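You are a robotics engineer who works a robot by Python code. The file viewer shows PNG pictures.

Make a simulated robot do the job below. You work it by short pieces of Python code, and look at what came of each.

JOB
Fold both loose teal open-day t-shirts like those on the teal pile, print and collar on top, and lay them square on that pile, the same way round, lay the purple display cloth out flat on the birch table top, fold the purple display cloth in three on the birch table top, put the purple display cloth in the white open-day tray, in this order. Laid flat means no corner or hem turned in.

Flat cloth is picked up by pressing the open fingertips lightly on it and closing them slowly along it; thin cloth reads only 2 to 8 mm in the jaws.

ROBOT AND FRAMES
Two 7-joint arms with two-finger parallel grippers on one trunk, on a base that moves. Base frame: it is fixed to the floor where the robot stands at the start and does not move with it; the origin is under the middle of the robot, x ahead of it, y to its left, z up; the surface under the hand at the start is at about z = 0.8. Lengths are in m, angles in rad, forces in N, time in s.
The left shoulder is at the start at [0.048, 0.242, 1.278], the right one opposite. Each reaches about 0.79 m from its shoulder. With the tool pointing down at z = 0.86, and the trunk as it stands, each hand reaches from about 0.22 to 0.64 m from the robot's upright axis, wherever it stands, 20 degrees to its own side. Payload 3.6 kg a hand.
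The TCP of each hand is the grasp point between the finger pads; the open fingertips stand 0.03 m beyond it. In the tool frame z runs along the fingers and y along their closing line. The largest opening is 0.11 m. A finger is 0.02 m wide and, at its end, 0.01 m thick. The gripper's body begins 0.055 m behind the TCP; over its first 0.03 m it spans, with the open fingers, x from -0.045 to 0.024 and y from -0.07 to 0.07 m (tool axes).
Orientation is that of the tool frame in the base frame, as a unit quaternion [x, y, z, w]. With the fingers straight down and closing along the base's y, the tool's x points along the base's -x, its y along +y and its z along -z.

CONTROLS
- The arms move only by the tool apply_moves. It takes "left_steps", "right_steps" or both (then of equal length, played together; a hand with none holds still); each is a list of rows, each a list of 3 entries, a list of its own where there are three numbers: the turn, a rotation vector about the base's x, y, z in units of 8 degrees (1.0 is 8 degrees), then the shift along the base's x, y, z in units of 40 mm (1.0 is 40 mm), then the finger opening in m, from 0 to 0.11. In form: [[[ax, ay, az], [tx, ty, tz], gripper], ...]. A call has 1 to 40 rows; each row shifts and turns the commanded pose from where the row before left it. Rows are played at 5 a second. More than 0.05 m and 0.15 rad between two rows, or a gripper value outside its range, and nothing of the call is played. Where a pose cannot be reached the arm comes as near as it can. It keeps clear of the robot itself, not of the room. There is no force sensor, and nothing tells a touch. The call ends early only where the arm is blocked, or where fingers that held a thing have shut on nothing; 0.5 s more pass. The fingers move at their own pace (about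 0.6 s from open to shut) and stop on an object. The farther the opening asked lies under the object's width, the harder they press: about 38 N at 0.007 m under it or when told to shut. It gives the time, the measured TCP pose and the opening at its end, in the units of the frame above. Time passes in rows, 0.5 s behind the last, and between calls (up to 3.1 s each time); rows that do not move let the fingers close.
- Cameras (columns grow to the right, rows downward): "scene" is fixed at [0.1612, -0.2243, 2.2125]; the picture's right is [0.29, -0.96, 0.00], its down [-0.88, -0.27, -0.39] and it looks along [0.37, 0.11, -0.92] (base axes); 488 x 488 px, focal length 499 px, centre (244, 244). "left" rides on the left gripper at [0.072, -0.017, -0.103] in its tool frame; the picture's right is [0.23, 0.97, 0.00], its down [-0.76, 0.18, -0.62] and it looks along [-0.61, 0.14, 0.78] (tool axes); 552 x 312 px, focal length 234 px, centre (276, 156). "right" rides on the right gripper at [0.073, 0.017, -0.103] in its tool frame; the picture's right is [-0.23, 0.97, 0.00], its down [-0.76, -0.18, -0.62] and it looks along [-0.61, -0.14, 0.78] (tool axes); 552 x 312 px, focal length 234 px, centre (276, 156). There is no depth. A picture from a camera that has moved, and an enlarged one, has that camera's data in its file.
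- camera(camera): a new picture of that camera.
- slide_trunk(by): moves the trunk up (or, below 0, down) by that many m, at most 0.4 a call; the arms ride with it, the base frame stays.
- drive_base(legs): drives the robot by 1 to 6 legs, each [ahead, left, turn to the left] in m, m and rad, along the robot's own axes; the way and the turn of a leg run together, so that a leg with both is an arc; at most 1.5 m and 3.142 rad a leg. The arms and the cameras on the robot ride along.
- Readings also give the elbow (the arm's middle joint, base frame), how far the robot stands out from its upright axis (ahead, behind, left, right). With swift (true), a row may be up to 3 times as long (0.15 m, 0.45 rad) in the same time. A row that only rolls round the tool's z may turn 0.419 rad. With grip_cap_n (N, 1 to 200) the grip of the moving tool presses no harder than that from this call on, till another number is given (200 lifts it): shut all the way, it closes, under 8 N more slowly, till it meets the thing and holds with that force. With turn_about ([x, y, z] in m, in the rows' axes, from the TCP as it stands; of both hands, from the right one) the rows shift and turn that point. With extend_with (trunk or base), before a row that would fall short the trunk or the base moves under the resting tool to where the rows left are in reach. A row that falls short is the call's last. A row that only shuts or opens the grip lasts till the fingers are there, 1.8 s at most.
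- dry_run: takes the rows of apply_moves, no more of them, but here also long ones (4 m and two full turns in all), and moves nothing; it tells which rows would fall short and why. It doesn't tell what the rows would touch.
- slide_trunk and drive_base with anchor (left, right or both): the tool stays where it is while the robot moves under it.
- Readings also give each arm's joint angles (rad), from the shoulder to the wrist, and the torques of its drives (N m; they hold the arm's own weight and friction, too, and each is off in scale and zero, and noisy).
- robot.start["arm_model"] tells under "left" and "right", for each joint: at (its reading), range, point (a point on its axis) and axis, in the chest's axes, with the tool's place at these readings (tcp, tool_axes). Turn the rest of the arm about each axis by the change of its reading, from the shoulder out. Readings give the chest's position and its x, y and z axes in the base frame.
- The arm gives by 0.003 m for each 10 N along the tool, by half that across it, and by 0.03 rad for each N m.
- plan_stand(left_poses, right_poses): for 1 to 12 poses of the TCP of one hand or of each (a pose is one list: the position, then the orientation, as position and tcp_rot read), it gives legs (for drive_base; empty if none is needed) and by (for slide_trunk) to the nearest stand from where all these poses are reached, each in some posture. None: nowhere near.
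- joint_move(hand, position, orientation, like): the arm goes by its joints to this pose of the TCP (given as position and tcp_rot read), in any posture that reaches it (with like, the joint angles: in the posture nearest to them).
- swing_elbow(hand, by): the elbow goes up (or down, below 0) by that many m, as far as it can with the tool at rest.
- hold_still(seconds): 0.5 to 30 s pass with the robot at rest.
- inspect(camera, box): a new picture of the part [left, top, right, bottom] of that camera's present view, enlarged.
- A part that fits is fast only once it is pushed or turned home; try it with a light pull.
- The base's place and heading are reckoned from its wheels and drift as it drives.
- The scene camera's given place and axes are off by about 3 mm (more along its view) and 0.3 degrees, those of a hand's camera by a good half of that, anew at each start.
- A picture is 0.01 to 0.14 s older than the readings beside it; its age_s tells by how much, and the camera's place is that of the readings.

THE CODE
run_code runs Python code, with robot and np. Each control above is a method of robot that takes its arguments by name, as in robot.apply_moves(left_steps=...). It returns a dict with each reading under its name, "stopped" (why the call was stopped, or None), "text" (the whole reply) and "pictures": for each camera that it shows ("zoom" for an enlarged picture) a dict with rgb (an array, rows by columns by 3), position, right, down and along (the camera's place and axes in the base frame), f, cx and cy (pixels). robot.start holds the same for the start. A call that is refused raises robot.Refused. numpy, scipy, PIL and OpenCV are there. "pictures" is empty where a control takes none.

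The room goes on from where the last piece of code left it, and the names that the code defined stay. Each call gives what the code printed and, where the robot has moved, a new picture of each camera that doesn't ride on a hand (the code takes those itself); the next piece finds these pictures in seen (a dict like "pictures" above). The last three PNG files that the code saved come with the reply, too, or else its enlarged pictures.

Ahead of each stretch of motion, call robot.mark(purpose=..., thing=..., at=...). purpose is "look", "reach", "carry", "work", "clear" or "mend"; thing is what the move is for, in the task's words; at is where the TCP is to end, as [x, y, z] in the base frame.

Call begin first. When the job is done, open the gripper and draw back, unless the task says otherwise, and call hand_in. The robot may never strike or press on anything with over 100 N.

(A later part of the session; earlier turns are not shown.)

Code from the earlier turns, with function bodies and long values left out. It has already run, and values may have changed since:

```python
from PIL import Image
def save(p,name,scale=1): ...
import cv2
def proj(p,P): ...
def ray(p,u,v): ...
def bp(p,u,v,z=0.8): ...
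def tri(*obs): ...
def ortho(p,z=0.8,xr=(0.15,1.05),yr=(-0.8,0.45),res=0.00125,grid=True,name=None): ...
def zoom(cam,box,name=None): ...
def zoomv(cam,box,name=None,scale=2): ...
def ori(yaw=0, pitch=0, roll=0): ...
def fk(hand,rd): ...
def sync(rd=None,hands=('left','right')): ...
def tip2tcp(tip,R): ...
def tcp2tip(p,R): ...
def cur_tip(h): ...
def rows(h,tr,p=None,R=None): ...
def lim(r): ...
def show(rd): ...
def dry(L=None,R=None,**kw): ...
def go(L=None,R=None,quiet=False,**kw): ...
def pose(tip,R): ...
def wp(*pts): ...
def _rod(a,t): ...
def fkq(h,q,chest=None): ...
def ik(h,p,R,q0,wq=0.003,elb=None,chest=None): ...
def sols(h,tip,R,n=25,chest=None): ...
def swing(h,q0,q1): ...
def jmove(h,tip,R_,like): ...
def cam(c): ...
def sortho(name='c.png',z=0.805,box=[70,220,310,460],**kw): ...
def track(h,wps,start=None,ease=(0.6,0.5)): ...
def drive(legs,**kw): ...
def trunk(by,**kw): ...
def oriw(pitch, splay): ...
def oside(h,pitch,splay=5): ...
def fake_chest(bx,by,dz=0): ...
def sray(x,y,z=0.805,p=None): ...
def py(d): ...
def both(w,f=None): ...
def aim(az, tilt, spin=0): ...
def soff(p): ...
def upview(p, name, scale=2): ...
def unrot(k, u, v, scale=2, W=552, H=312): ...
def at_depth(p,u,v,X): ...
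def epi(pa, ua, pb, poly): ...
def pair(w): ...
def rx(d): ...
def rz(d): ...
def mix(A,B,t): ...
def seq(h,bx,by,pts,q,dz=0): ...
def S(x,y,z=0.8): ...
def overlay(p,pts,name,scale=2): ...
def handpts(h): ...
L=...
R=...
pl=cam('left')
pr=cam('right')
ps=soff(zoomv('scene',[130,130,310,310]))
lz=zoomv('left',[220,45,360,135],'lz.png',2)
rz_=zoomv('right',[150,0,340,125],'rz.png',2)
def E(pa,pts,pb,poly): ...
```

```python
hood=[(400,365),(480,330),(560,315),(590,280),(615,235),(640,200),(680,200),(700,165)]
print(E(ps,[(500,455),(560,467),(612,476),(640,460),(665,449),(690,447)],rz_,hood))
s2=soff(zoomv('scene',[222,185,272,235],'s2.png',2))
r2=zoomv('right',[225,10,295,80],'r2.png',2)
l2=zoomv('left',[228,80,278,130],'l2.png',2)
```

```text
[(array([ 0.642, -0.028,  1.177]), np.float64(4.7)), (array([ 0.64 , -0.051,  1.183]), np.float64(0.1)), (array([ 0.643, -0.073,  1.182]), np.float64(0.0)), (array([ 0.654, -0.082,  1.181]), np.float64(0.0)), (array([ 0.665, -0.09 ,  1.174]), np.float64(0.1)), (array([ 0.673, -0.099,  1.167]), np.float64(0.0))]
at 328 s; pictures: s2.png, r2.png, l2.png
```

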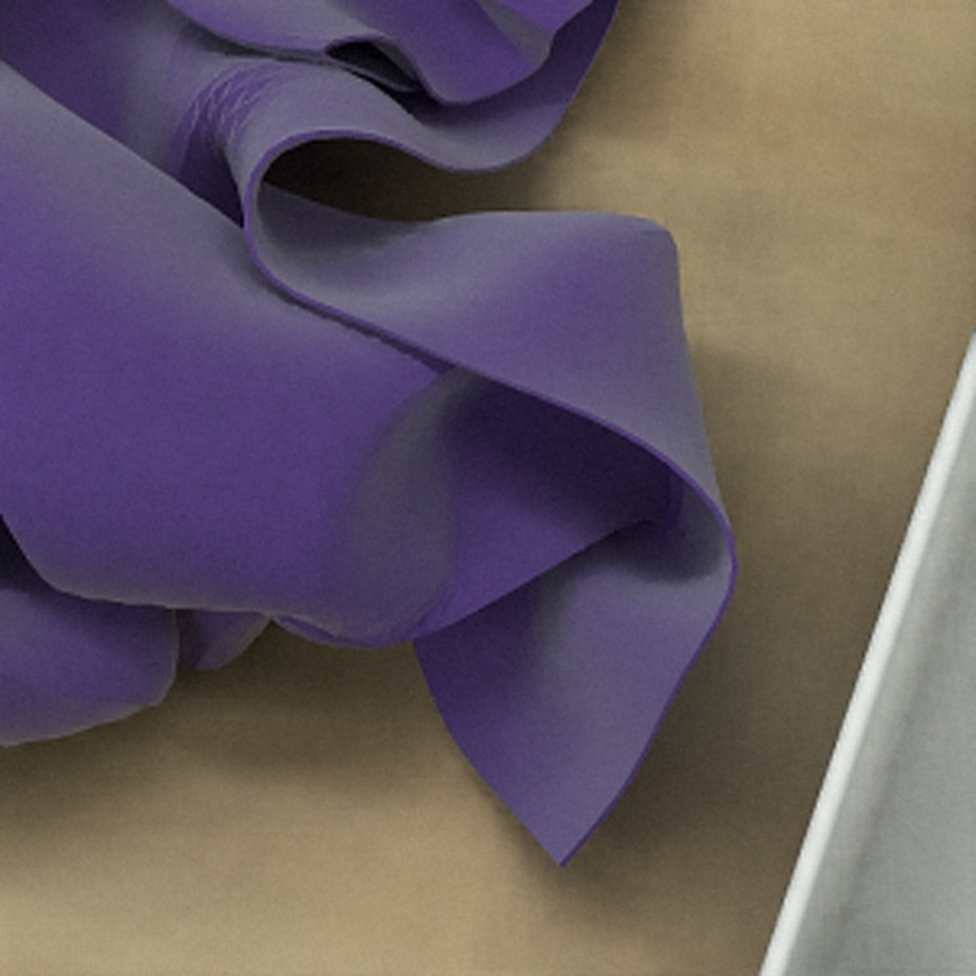

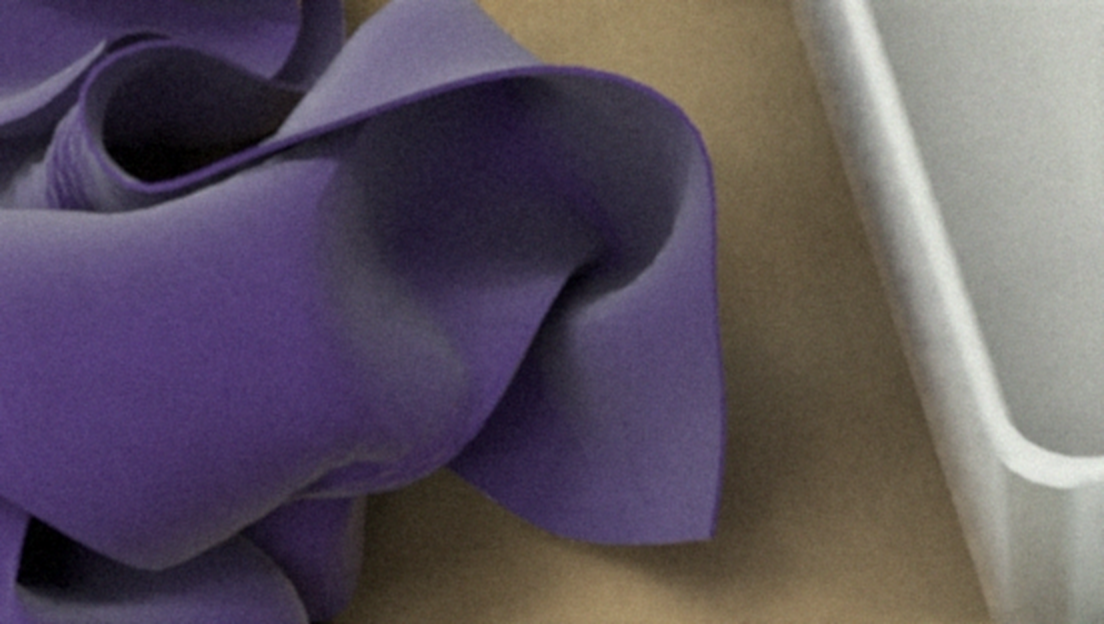

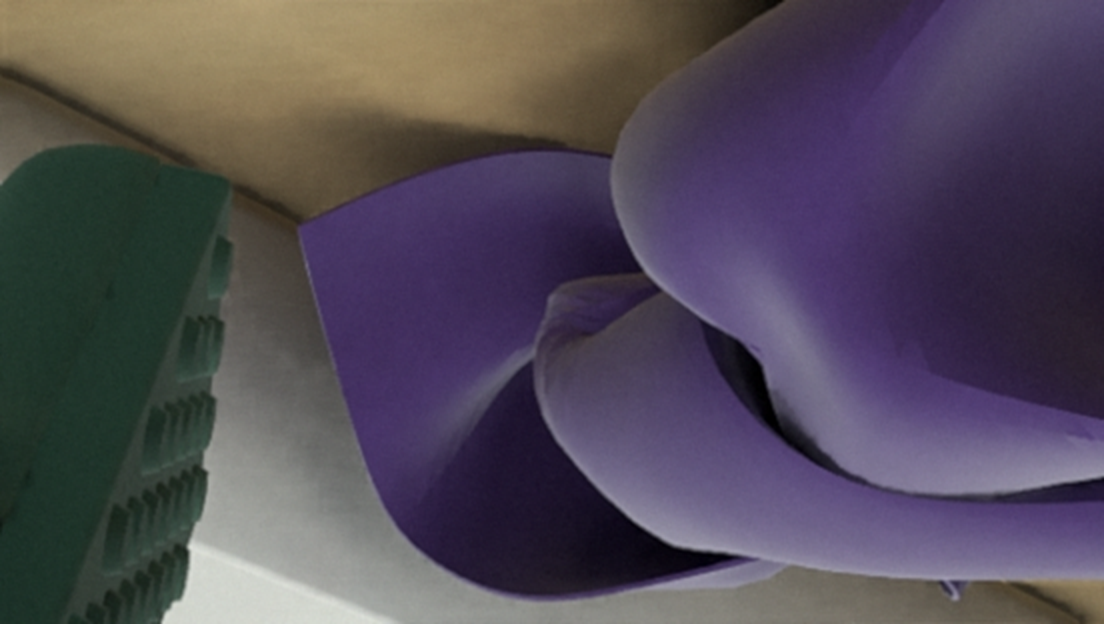

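```python
gL=aim(-52,42,0);gR=aim(-6,62,180)
tL=np.array([0.649,0.030,1.1415]);tR=np.array([0.664,-0.0945,1.148])
fL=gL.apply([0,0,1]);fR=gR.apply([0,0,1])
L=track('left',[(5,tL-0.055*fL+[-0.003,0.003,0.002],gL,0.043),(4,tL-0.008*fL,gL,0.043),(2,tL,gL,0.043)])
R=track('right',[(5,tR-0.06*fR+[0,0,0.002],gR,0.028),(4,tR-0.008*fR,gR,0.028),(2,tR,gR,0.028)])
r=dry(L,R)
if 'every row' in r['text']:
    go(L,R)
    pl=cam('left');save(pl,'l.png',2);pr=cam('right');save(pr,'r.png',2)
    ps=soff(zoomv('scene',[160,160,290,290],'s.png'))
```

```text
left_steps 11 [0.024 0.001]
right_steps 11 [0.02  0.025]
every row is in reach
l tip [0.6479 0.0315 1.1433] err [-1.1  1.5  1.8] rerr 0.007 g 0.0433 elb [0.3138, 0.2041, 1.1619] q [1.178, -0.038, -0.213, 1.115, 1.251, -1.922, 0.099]
r tip [ 0.6631 -0.0944  1.149 ] err [-1.   0.2  1. ] rerr 0.003 g 0.0267 elb [0.3251, -0.3201, 1.2071] q [1.389, 0.278, -1.279, 1.473, 0.771, -1.649, -1.398]
t 330.4 stopped None chest [0.0044, -0.0203, 1.2788] base [-0.0244, -0.0191, 0.005]
at 330 s; pictures: scene, l.png, r.png, s.png
```

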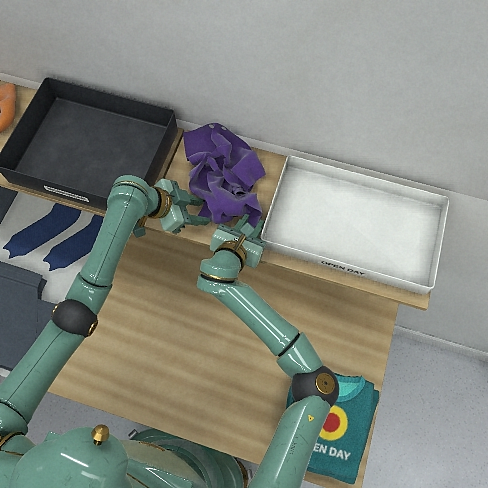

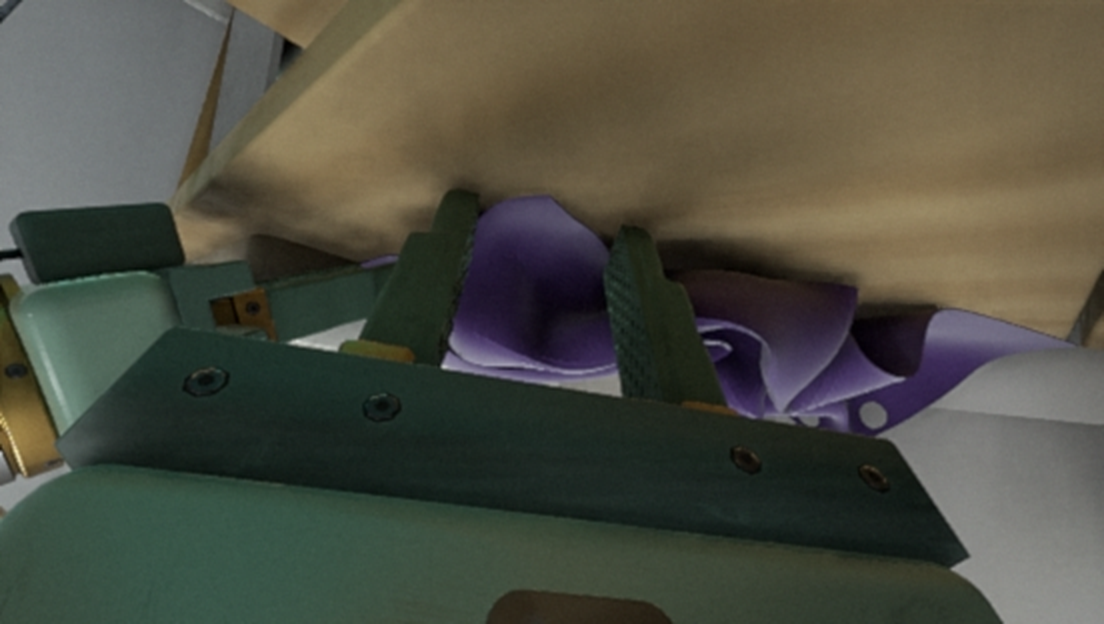

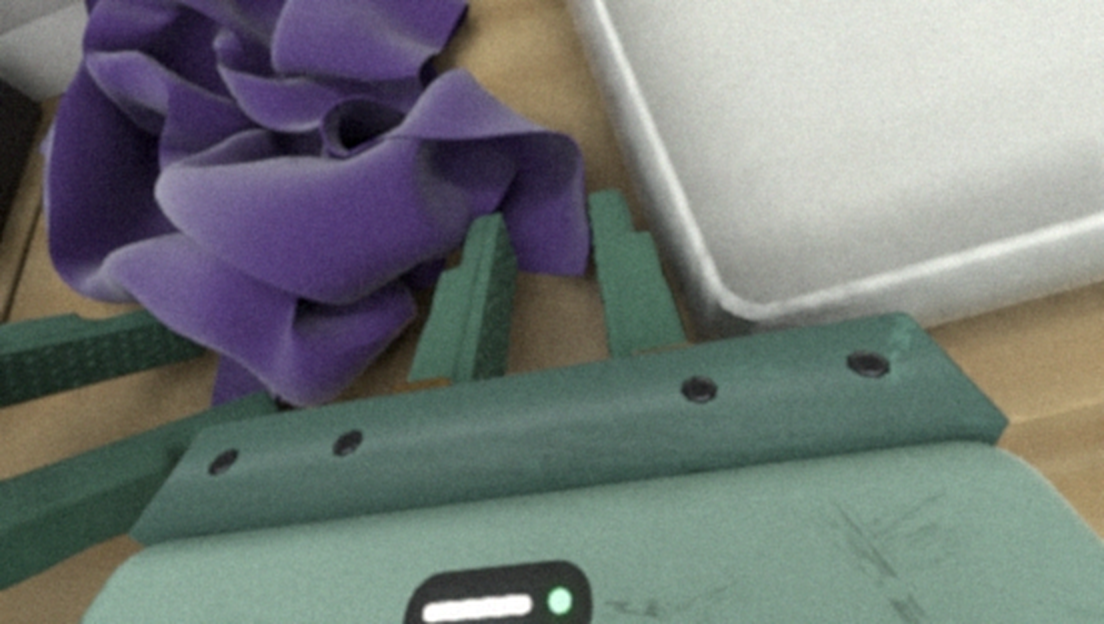

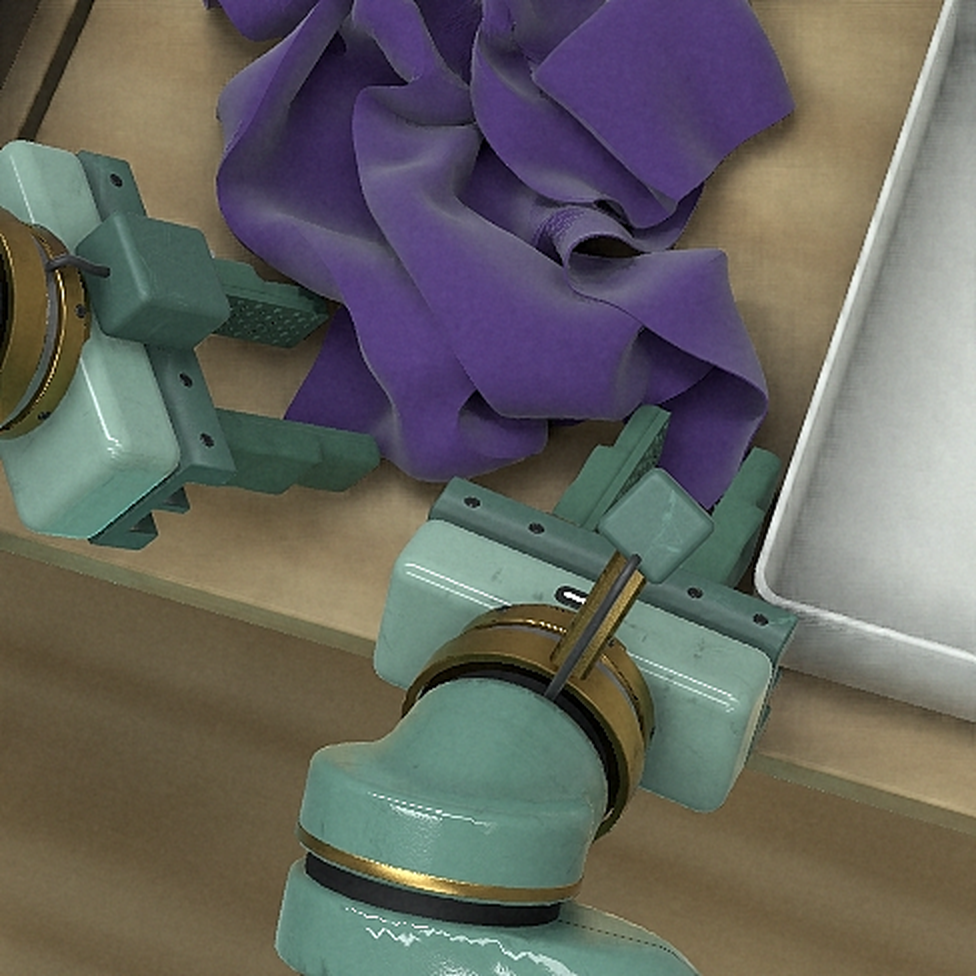

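```python
L=track('left',[(1,tL+[0.002,-0.0025,-0.001],None,0.040),(6,None,None,0.0),(1,None,None,0.0)])
R=track('right',[(1,tR+[0.002,0,-0.0005],None,0.027),(6,None,None,0.0),(1,None,None,0.0)])
go(L,R)
pl=cam('left');save(pl,'l.png',2);pr=cam('right');save(pr,'r.png',2)
ps=soff(zoomv('scene',[160,160,290,290],'s.png'))
```

```text
l tip [0.6504 0.029  1.1433] err [-0.6  1.5  2.7] rerr 0.006 g 0.002 elb [0.3149, 0.2019, 1.1638] q [1.185, -0.042, -0.216, 1.096, 1.243, -1.902, 0.089]
r tip [ 0.6648 -0.0941  1.1494] err [-1.4  0.4  1.7] rerr 0.009 g 0.0015 elb [0.3251, -0.3201, 1.2071] q [1.391, 0.278, -1.285, 1.468, 0.761, -1.635, -1.405]
t 333.3 stopped None chest [0.0041, -0.0204, 1.2788] base [-0.0244, -0.0191, 0.005]
at 333 s; pictures: scene, l.png, r.png, s.png
```

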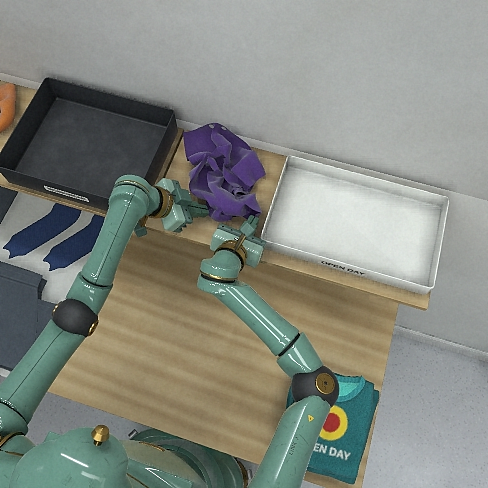

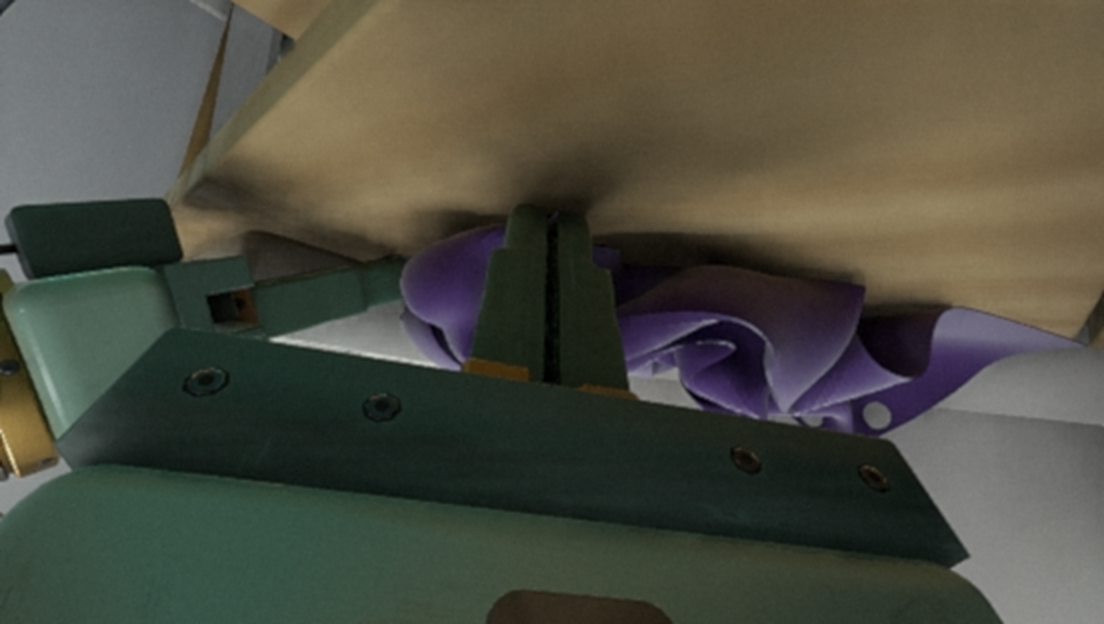

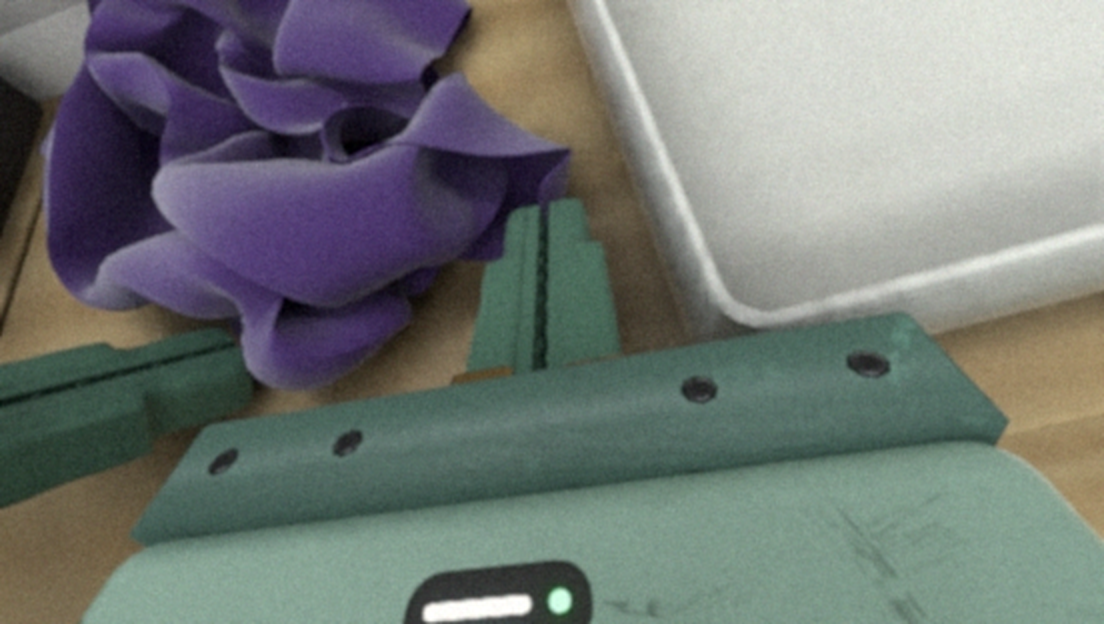

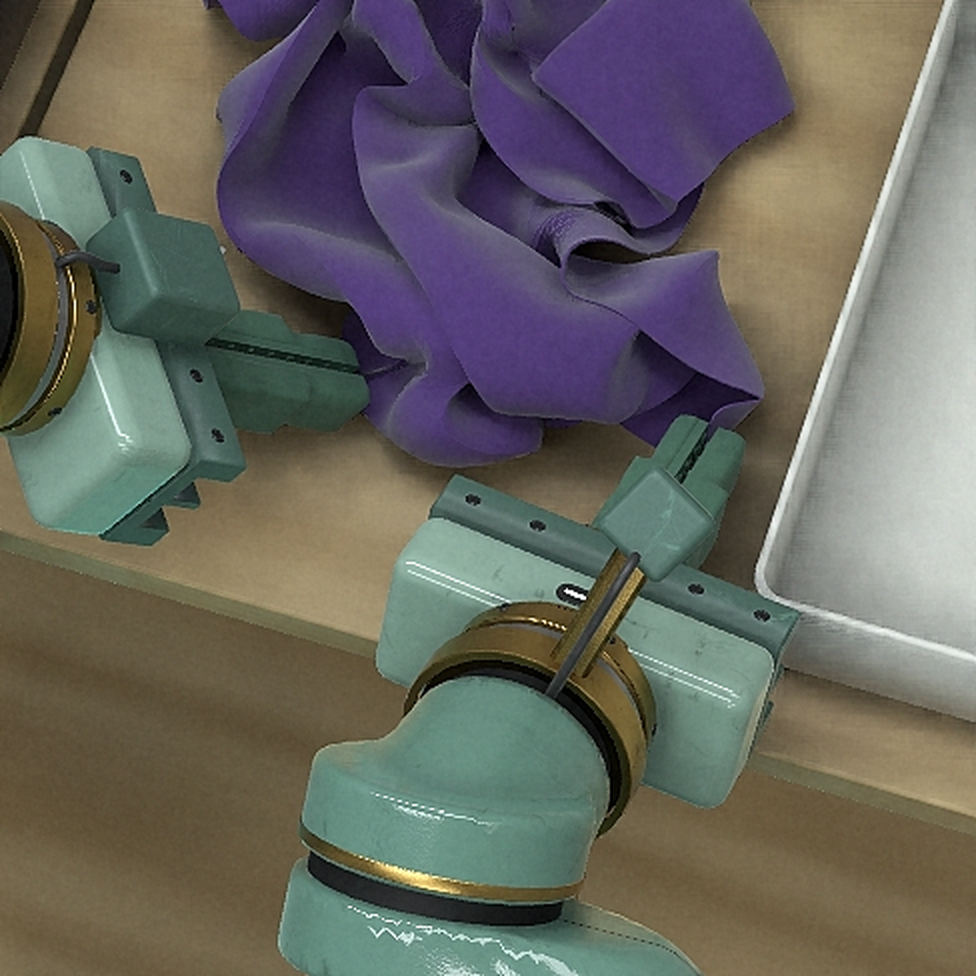

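```python
robot.mark(purpose='carry',thing='purple display cloth to the birch table top',at=[0.47,0.12,1.44])
hL=aim(-45,50,0);hR=aim(35,55,90)
L=track('left',[(4,[0.635,0.05,1.21],gL,None),(6,[0.565,0.08,1.33],mix(gL,hL,0.6),None),(6,[0.47,0.105,1.42],hL,None)])
R=track('right',[(4,[0.645,-0.095,1.215],mix(gR,hR,0.08),None),(6,[0.565,-0.115,1.33],mix(gR,hR,0.54),None),(6,[0.47,-0.135,1.42],hR,None)])
r=dry(L,R)
if 'every row' in r['text']:
    go(L,R)
    pl=cam('left');upview(pl,'l.png');pr=cam('right');upview(pr,'r.png')
    ps=soff(zoomv('scene',[80,110,330,360],'s.png'))
```

```text
left_steps 16 [0.026 0.019]
right_steps 16 [0.026 0.101]
every row is in reach
l tip [0.4699 0.1053 1.42  ] err [0.1 0.3 0. ] rerr 0.005 g 0.002 elb [0.3091, 0.348, 1.3041] q [1.653, 0.459, -0.464, 1.728, 2.253, -2.367, 1.197]
r tip [ 0.4698 -0.1358  1.4204] err [-0.3 -0.7  0.4] rerr 0.005 g 0.0015 elb [0.2888, -0.424, 1.3269] q [1.758, 0.609, -0.71, 1.88, 2.026, -2.03, -0.312]
t 337.0 stopped None chest [0.0052, -0.021, 1.278] base [-0.0244, -0.0191, 0.005]
at 338 s; pictures: scene, l.png, r.png, s.png
```

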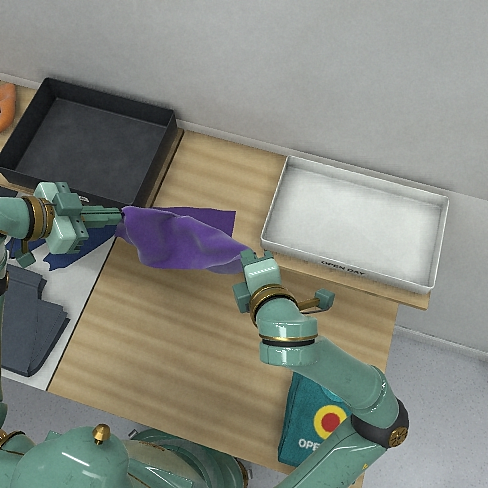

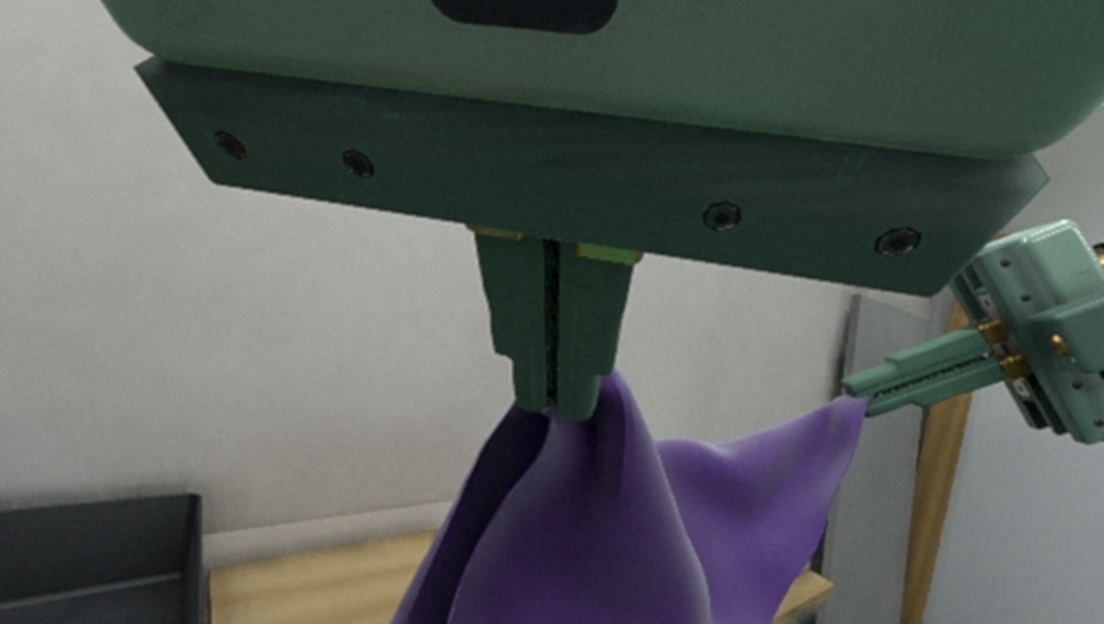

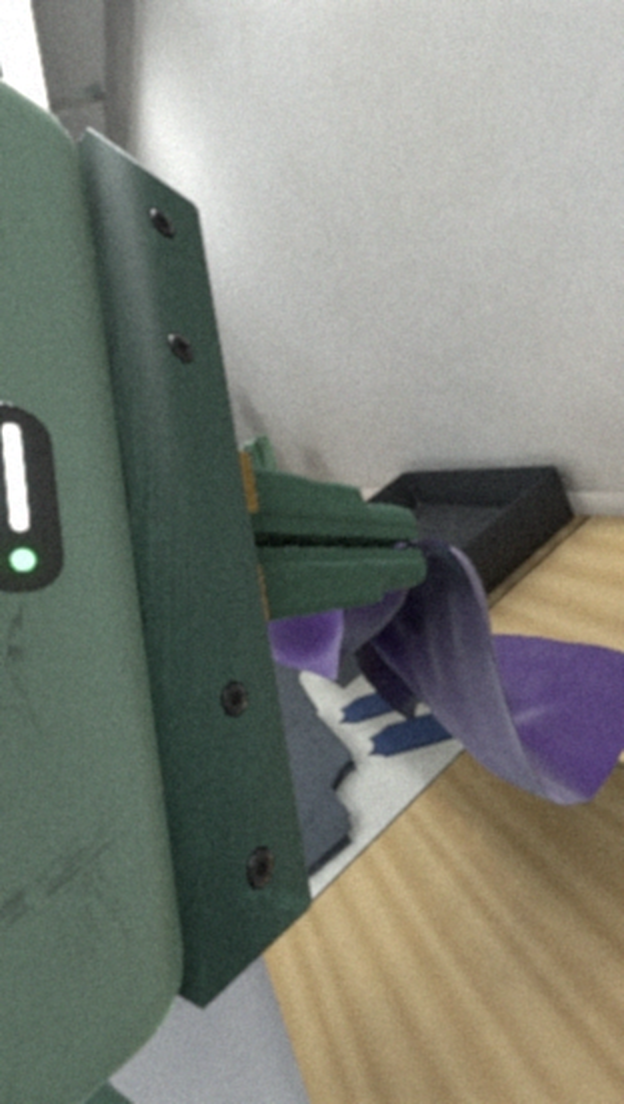

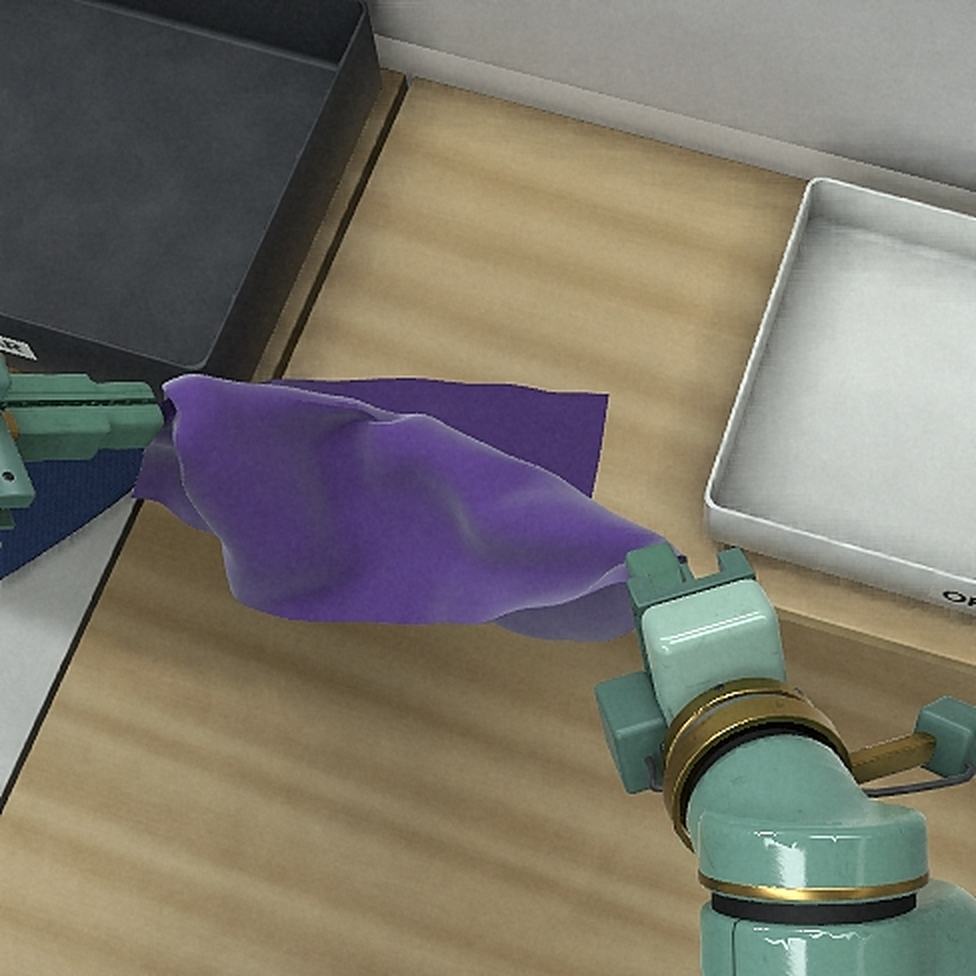

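```python
print(bp(ps,608/2,394/2,1.137))
L=track('left',[(7,[0.40,0.15,1.40],hL,None)])
R=track('right',[(7,[0.40,-0.145,1.40],aim(42,55,80),None)])
r=dry(L,R)
if 'every row' in r['text']:
    go(L,R)
    pl=cam('left');upview(pl,'l.png');pr=cam('right');upview(pr,'r.png')
    ps=soff(zoomv('scene',[40,140,320,420],'s.png'))
```

```text
[ 0.67624339 -0.04513102  1.137     ]
left_steps 7 [0.012 0.   ]
right_steps 7 [0.01  0.021]
every row is in reach
l tip [0.3998 0.1497 1.3997] err [-0.  -0.3 -0.3] rerr 0.005 g 0.002 elb [0.2709, 0.4129, 1.2899] q [1.593, 0.695, -0.401, 2.007, 2.466, -2.339, 1.318]
r tip [ 0.4001 -0.1457  1.4   ] err [ 0.2 -0.8 -0. ] rerr 0.003 g 0.0015 elb [0.2618, -0.4639, 1.3149] q [1.71, 0.761, -0.635, 2.112, 2.192, -1.963, -0.133]
t 340.2 stopped None chest [0.0053, -0.0209, 1.2783] base [-0.0244, -0.0191, 0.005]
at 341 s; pictures: scene, l.png, r.png, s.png
```

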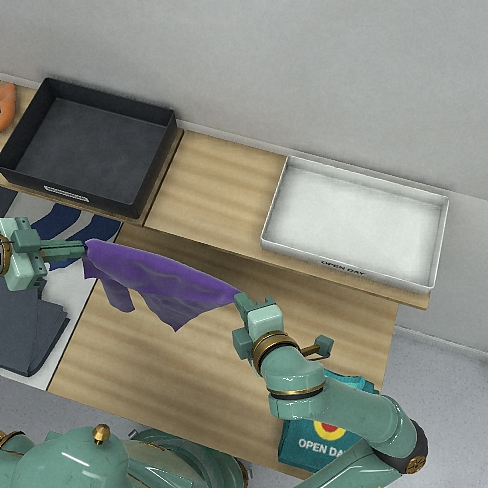

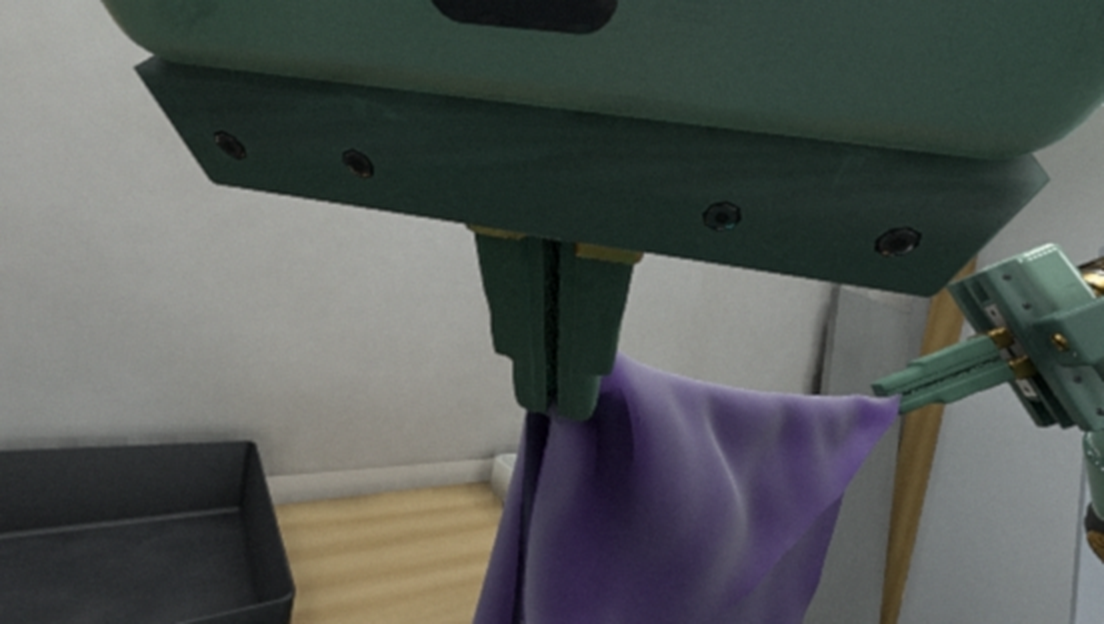

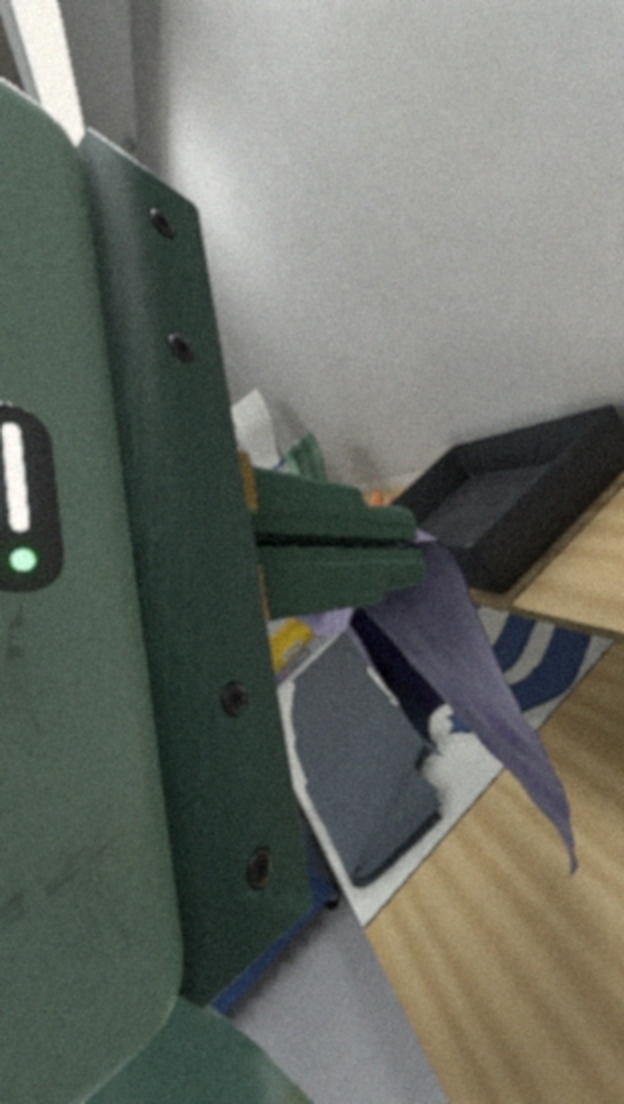

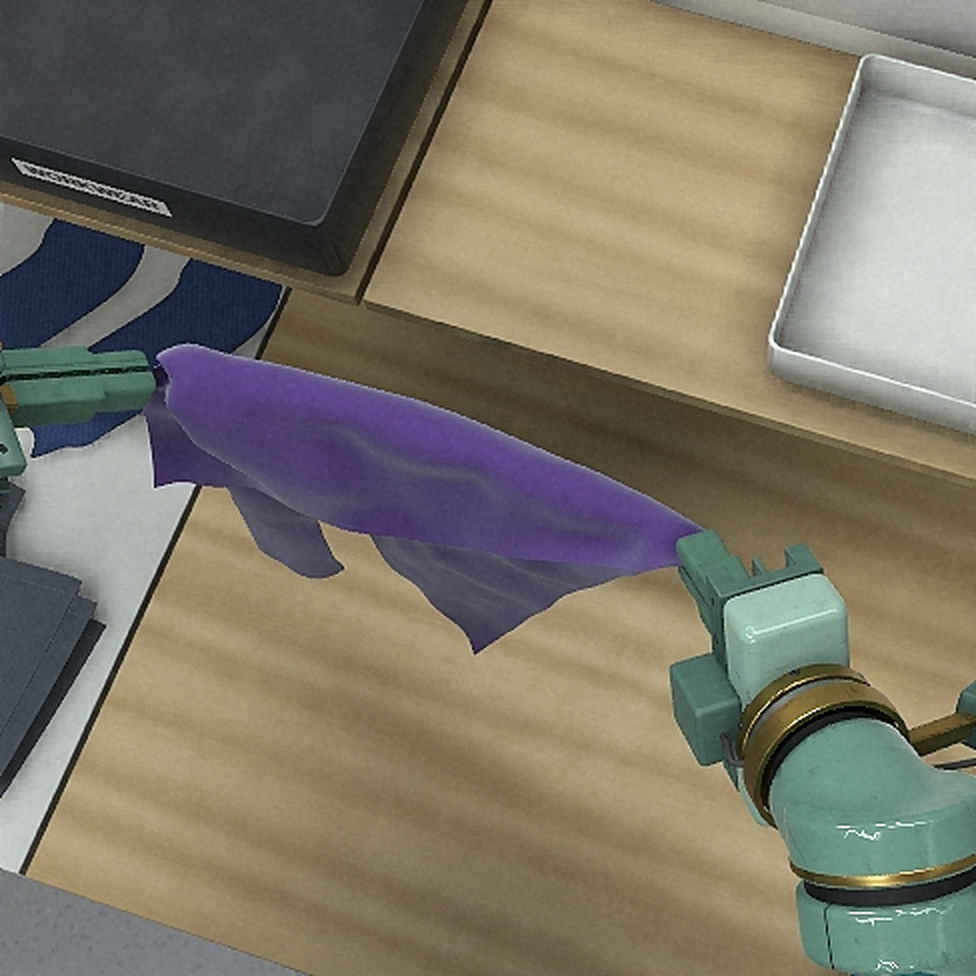

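```python
kr=upview(pr,'r.png');kl=upview(pl,'l.png')
print(tri((ps,476/2,653/2),(pr,*unrot(kr,574,872))))
pl=cam('left');upview(pl,'l.png');pr=cam('right');upview(pr,'r.png')
ps=soff(zoomv('scene',[70,190,270,390],'s.png'))
```

```text
(array([0.40661018, 0.02543437, 0.98985383]), [array([ 1.7, -7.9]), array([6.1, 2.7])])
at 346 s; pictures: l.png, r.png, s.png
```

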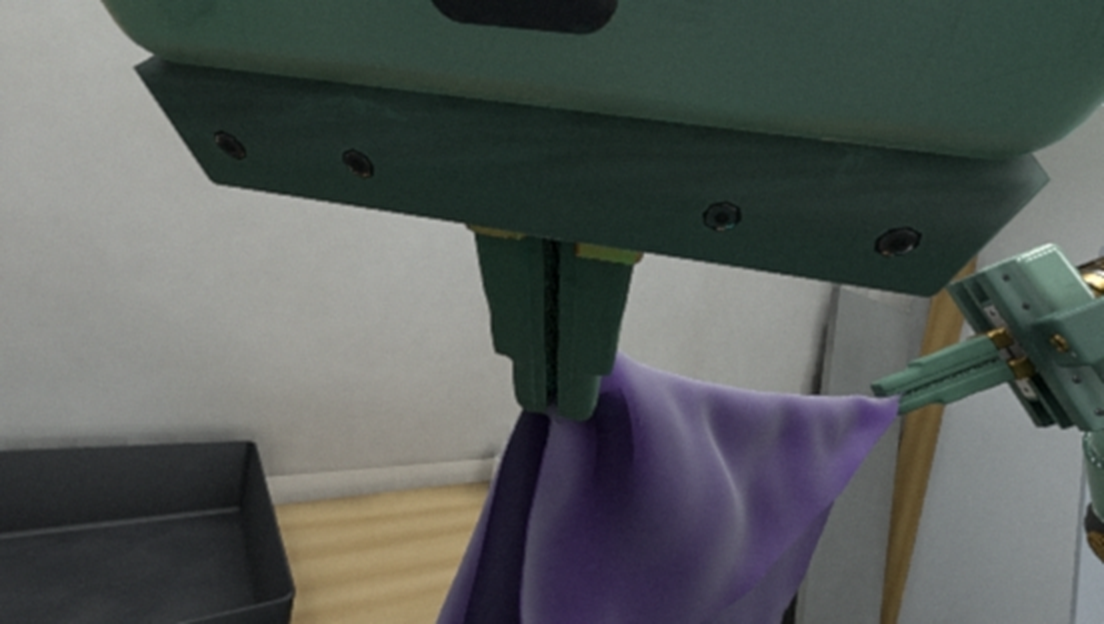

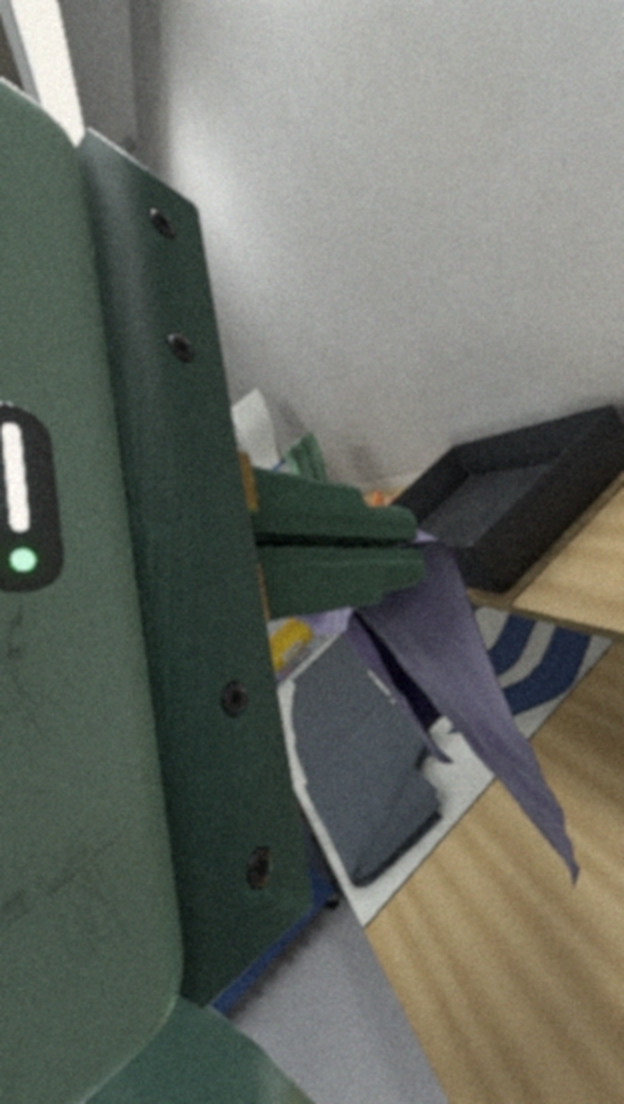

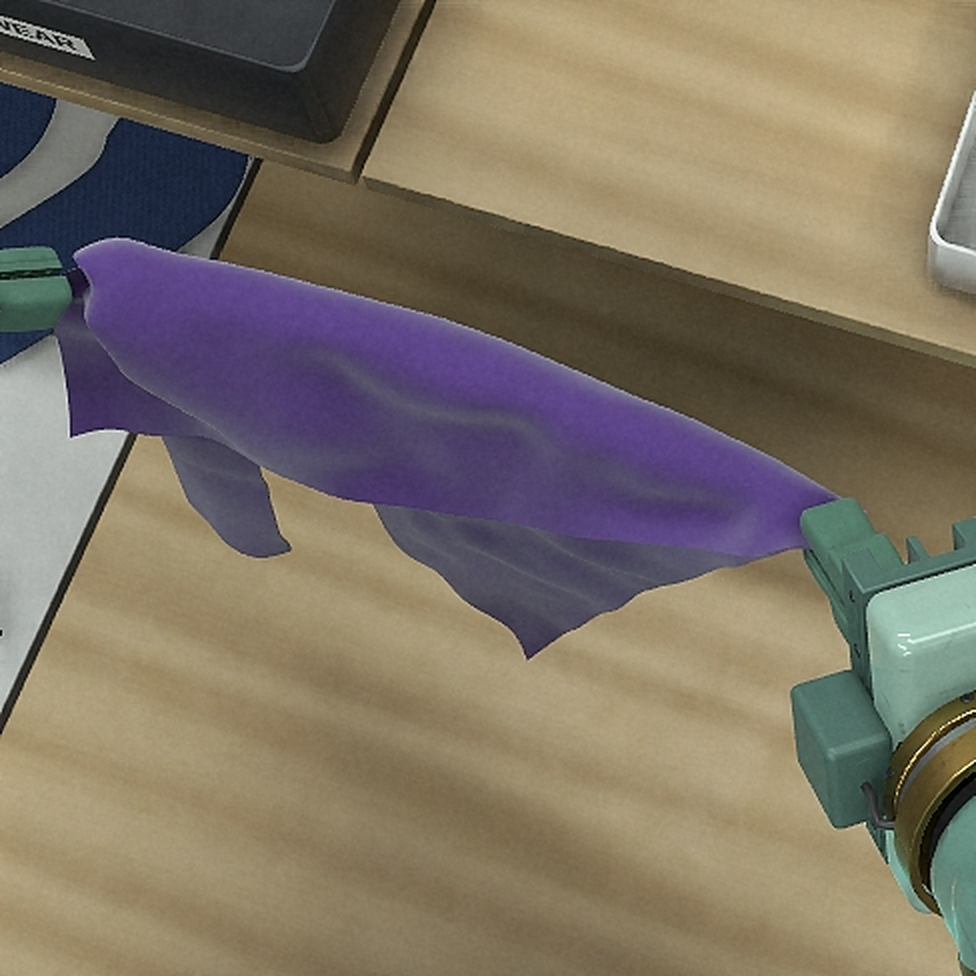

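```python
kr=upview(pr,'r.png');kl=upview(pl,'l.png')
print('BR',tri((ps,528/2,659/2),(pr,*unrot(kr,576,884))))
print('BL',tri((ps,71/2,436/2),(pr,*unrot(kr,452,762))))
polyR=[unrot(kl,u,v) for u,v in [(897,400),(865,455),(830,505),(790,555),(740,600),(700,624)]]
polyL=[unrot(kl,u,v) for u,v in [(548,420),(535,470),(523,510),(520,570),(520,624)]]
print([epi(ps,(u/2,v/2),pl,polyR) for u,v in [(800,547),(740,556),(650,548),(560,538),(470,520),(400,508)]])
print([epi(ps,(u/2,v/2),pl,polyL) for u,v in [(88,300),(90,330),(115,370),(160,405),(240,455)]])
z=zoomv('left',[90,0,330,150]);upview(z,'l.png')
import os; os.remove('r.png')
```

```text
BR (array([0.40761623, 0.02425522, 0.98269194]), [array([ 0.7, -4.3]), array([2.5, 1. ])])
BL (array([0.45344196, 0.3329118 , 0.89069383]), [array([-2.5, 11.7]), array([-4. , -1.8])])
[(array([ 0.398, -0.132,  1.361]), np.float64(1.4)), (array([ 0.39 , -0.112,  1.365]), np.float64(4.5)), (array([ 0.381, -0.081,  1.369]), np.float64(3.5)), (array([ 0.373, -0.05 ,  1.374]), np.float64(1.9)), (array([ 0.377, -0.009,  1.338]), np.float64(0.0)), (array([0.378, 0.022, 1.324]), np.float64(0.0))]
[(array([0.406, 0.146, 1.379]), np.float64(0.0)), (array([0.402, 0.151, 1.354]), np.float64(0.0)), (array([0.398, 0.148, 1.324]), np.float64(0.0)), (array([0.4  , 0.136, 1.31 ]), np.float64(12.5)), (array([0.407, 0.114, 1.288]), np.float64(33.2))]
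at 348 s; pictures: l.png
```

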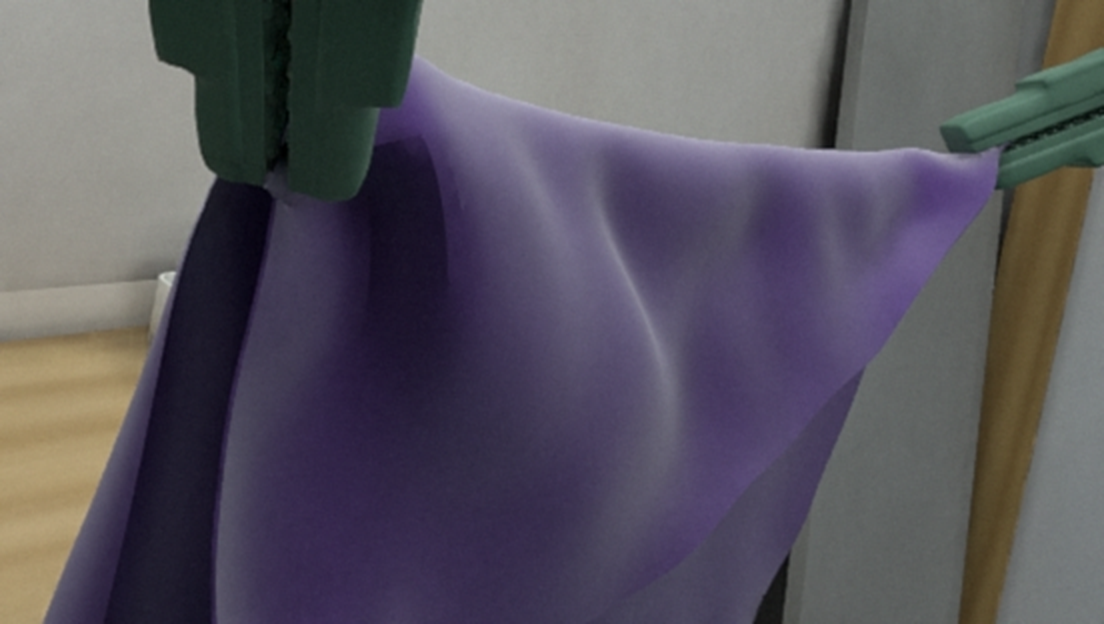

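```python
def xplane(p,x,yr=(-0.3,0.4),zr=(0.85,1.5),res=0.001,name=None):
    zs=np.arange(zr[1],zr[0],-res);ys=np.arange(yr[1],yr[0],-res);Z,Y=np.meshgrid(zs,ys,indexing='ij')
    P=np.stack([np.full_like(Z,x),Y,Z],-1);uv=proj(p,P).astype(np.float32)
    dep=(P-np.asarray(p['position']))@np.asarray(p['along']);uv[dep<0.01]=-100
    im=cv2.remap(np.asarray(p['rgb']).astype(np.uint8),uv[...,0]-0.5,uv[...,1]-0.5,cv2.INTER_CUBIC)
    for z in np.arange(np.ceil(zr[0]*10)/10,zr[1],0.1):
        r=int(round((zr[1]-z)/res));cv2.line(im,(0,r),(im.shape[1],r),(255,255,0),1);cv2.putText(im,'%.1f'%z,(2,r-2),0,0.45,(255,0,0),1)
    for y in np.arange(np.ceil(yr[0]*10)/10,yr[1],0.1):
        c=int(round((yr[1]-y)/res));cv2.line(im,(c,0),(c,im.shape[0]),(255,255,0),1);cv2.putText(im,'%.1f'%y,(c+2,12),0,0.45,(255,0,0),1)
    if name: Image.fromarray(im).save(name)
    return im
print(pl['position'],pr['position'])
a=xplane(pl,0.39);b=xplane(ps,0.39)
Image.fromarray(np.hstack([a,b])).save('x.png')
z=zoomv('right',[330,0,500,170]);upview(z,'r.png')
```

```text
[0.283  0.244  1.4301] [ 0.353  -0.2804  1.4526]
at 348 s; pictures: x.png, r.png
```

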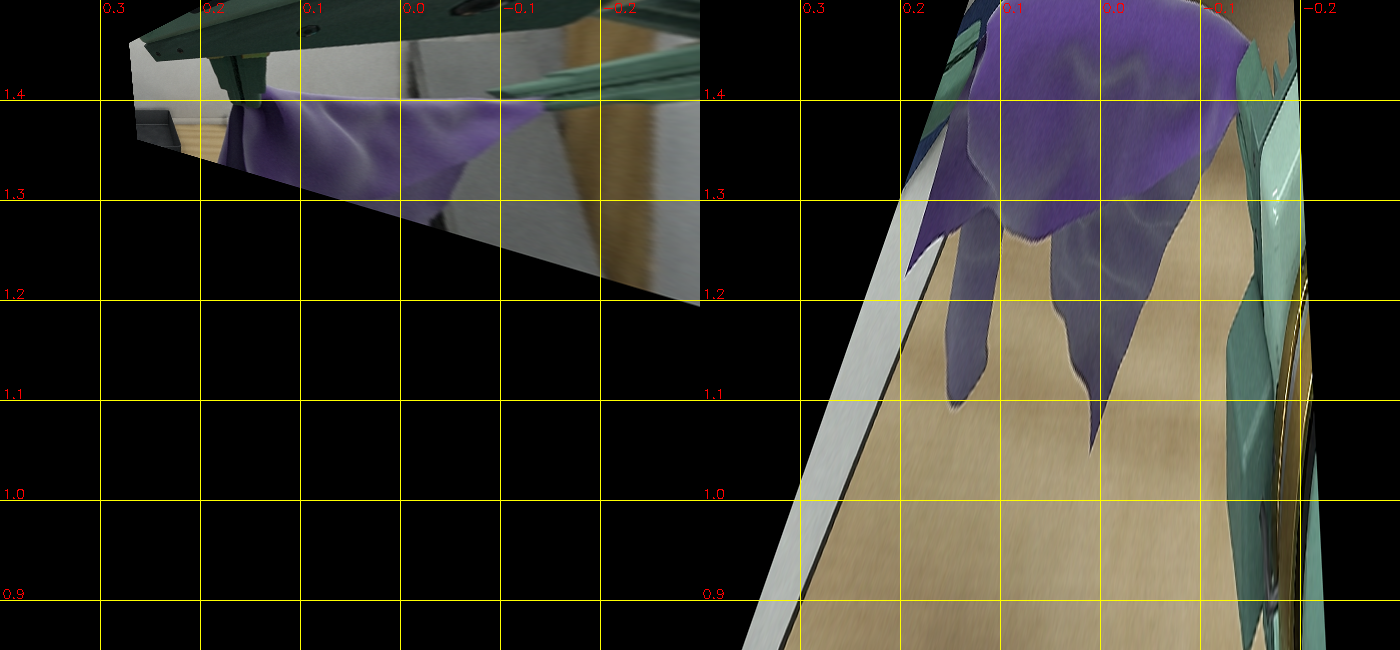

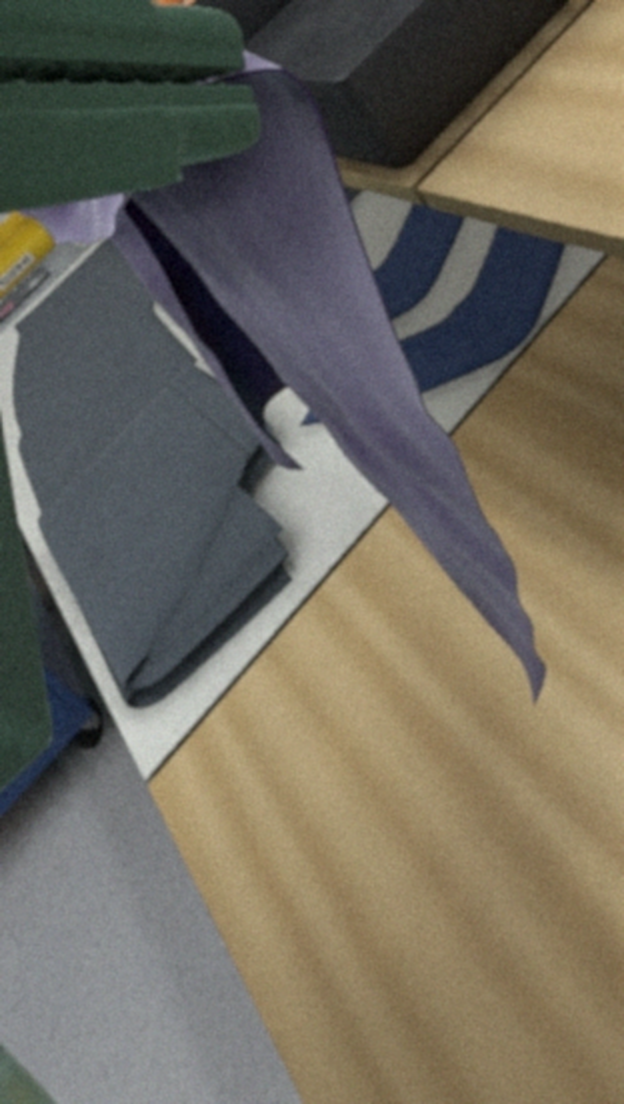

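```python
robot.mark(purpose='mend',thing='true corner of the purple display cloth',at=[0.29,0.12,1.22])
vL=aim(-50,75,-80)
L=track('left',[(7,[0.39,0.03,1.27],aim(-50,60,-20),None),(2,[0.385,0.036,1.268],aim(-50,62,-25),0.04),(6,[0.31,0.10,1.21],vL,0.045)])
R=track('right',[(7,[0.385,-0.085,1.47],aim(42,52,80),None),(8,None,None,None)])
r=dry(L,R)
if 'every row' in r['text']:
    go(L,R)
```

```text
left_steps 15 [0.034 0.164]
right_steps 15 [0.018 0.007]
left hand would fall short: row 11, 12, 13, 14, 15 (row 11: joint 4 at its end (1 is at the shoulder); short by 0.022 m and 0.175 rad; the last pose is in reach with the trunk moved by 0.2 m; with extend_with the robot looks for a place from which the rows are in reach)
at 348 s; pictures: scene
```

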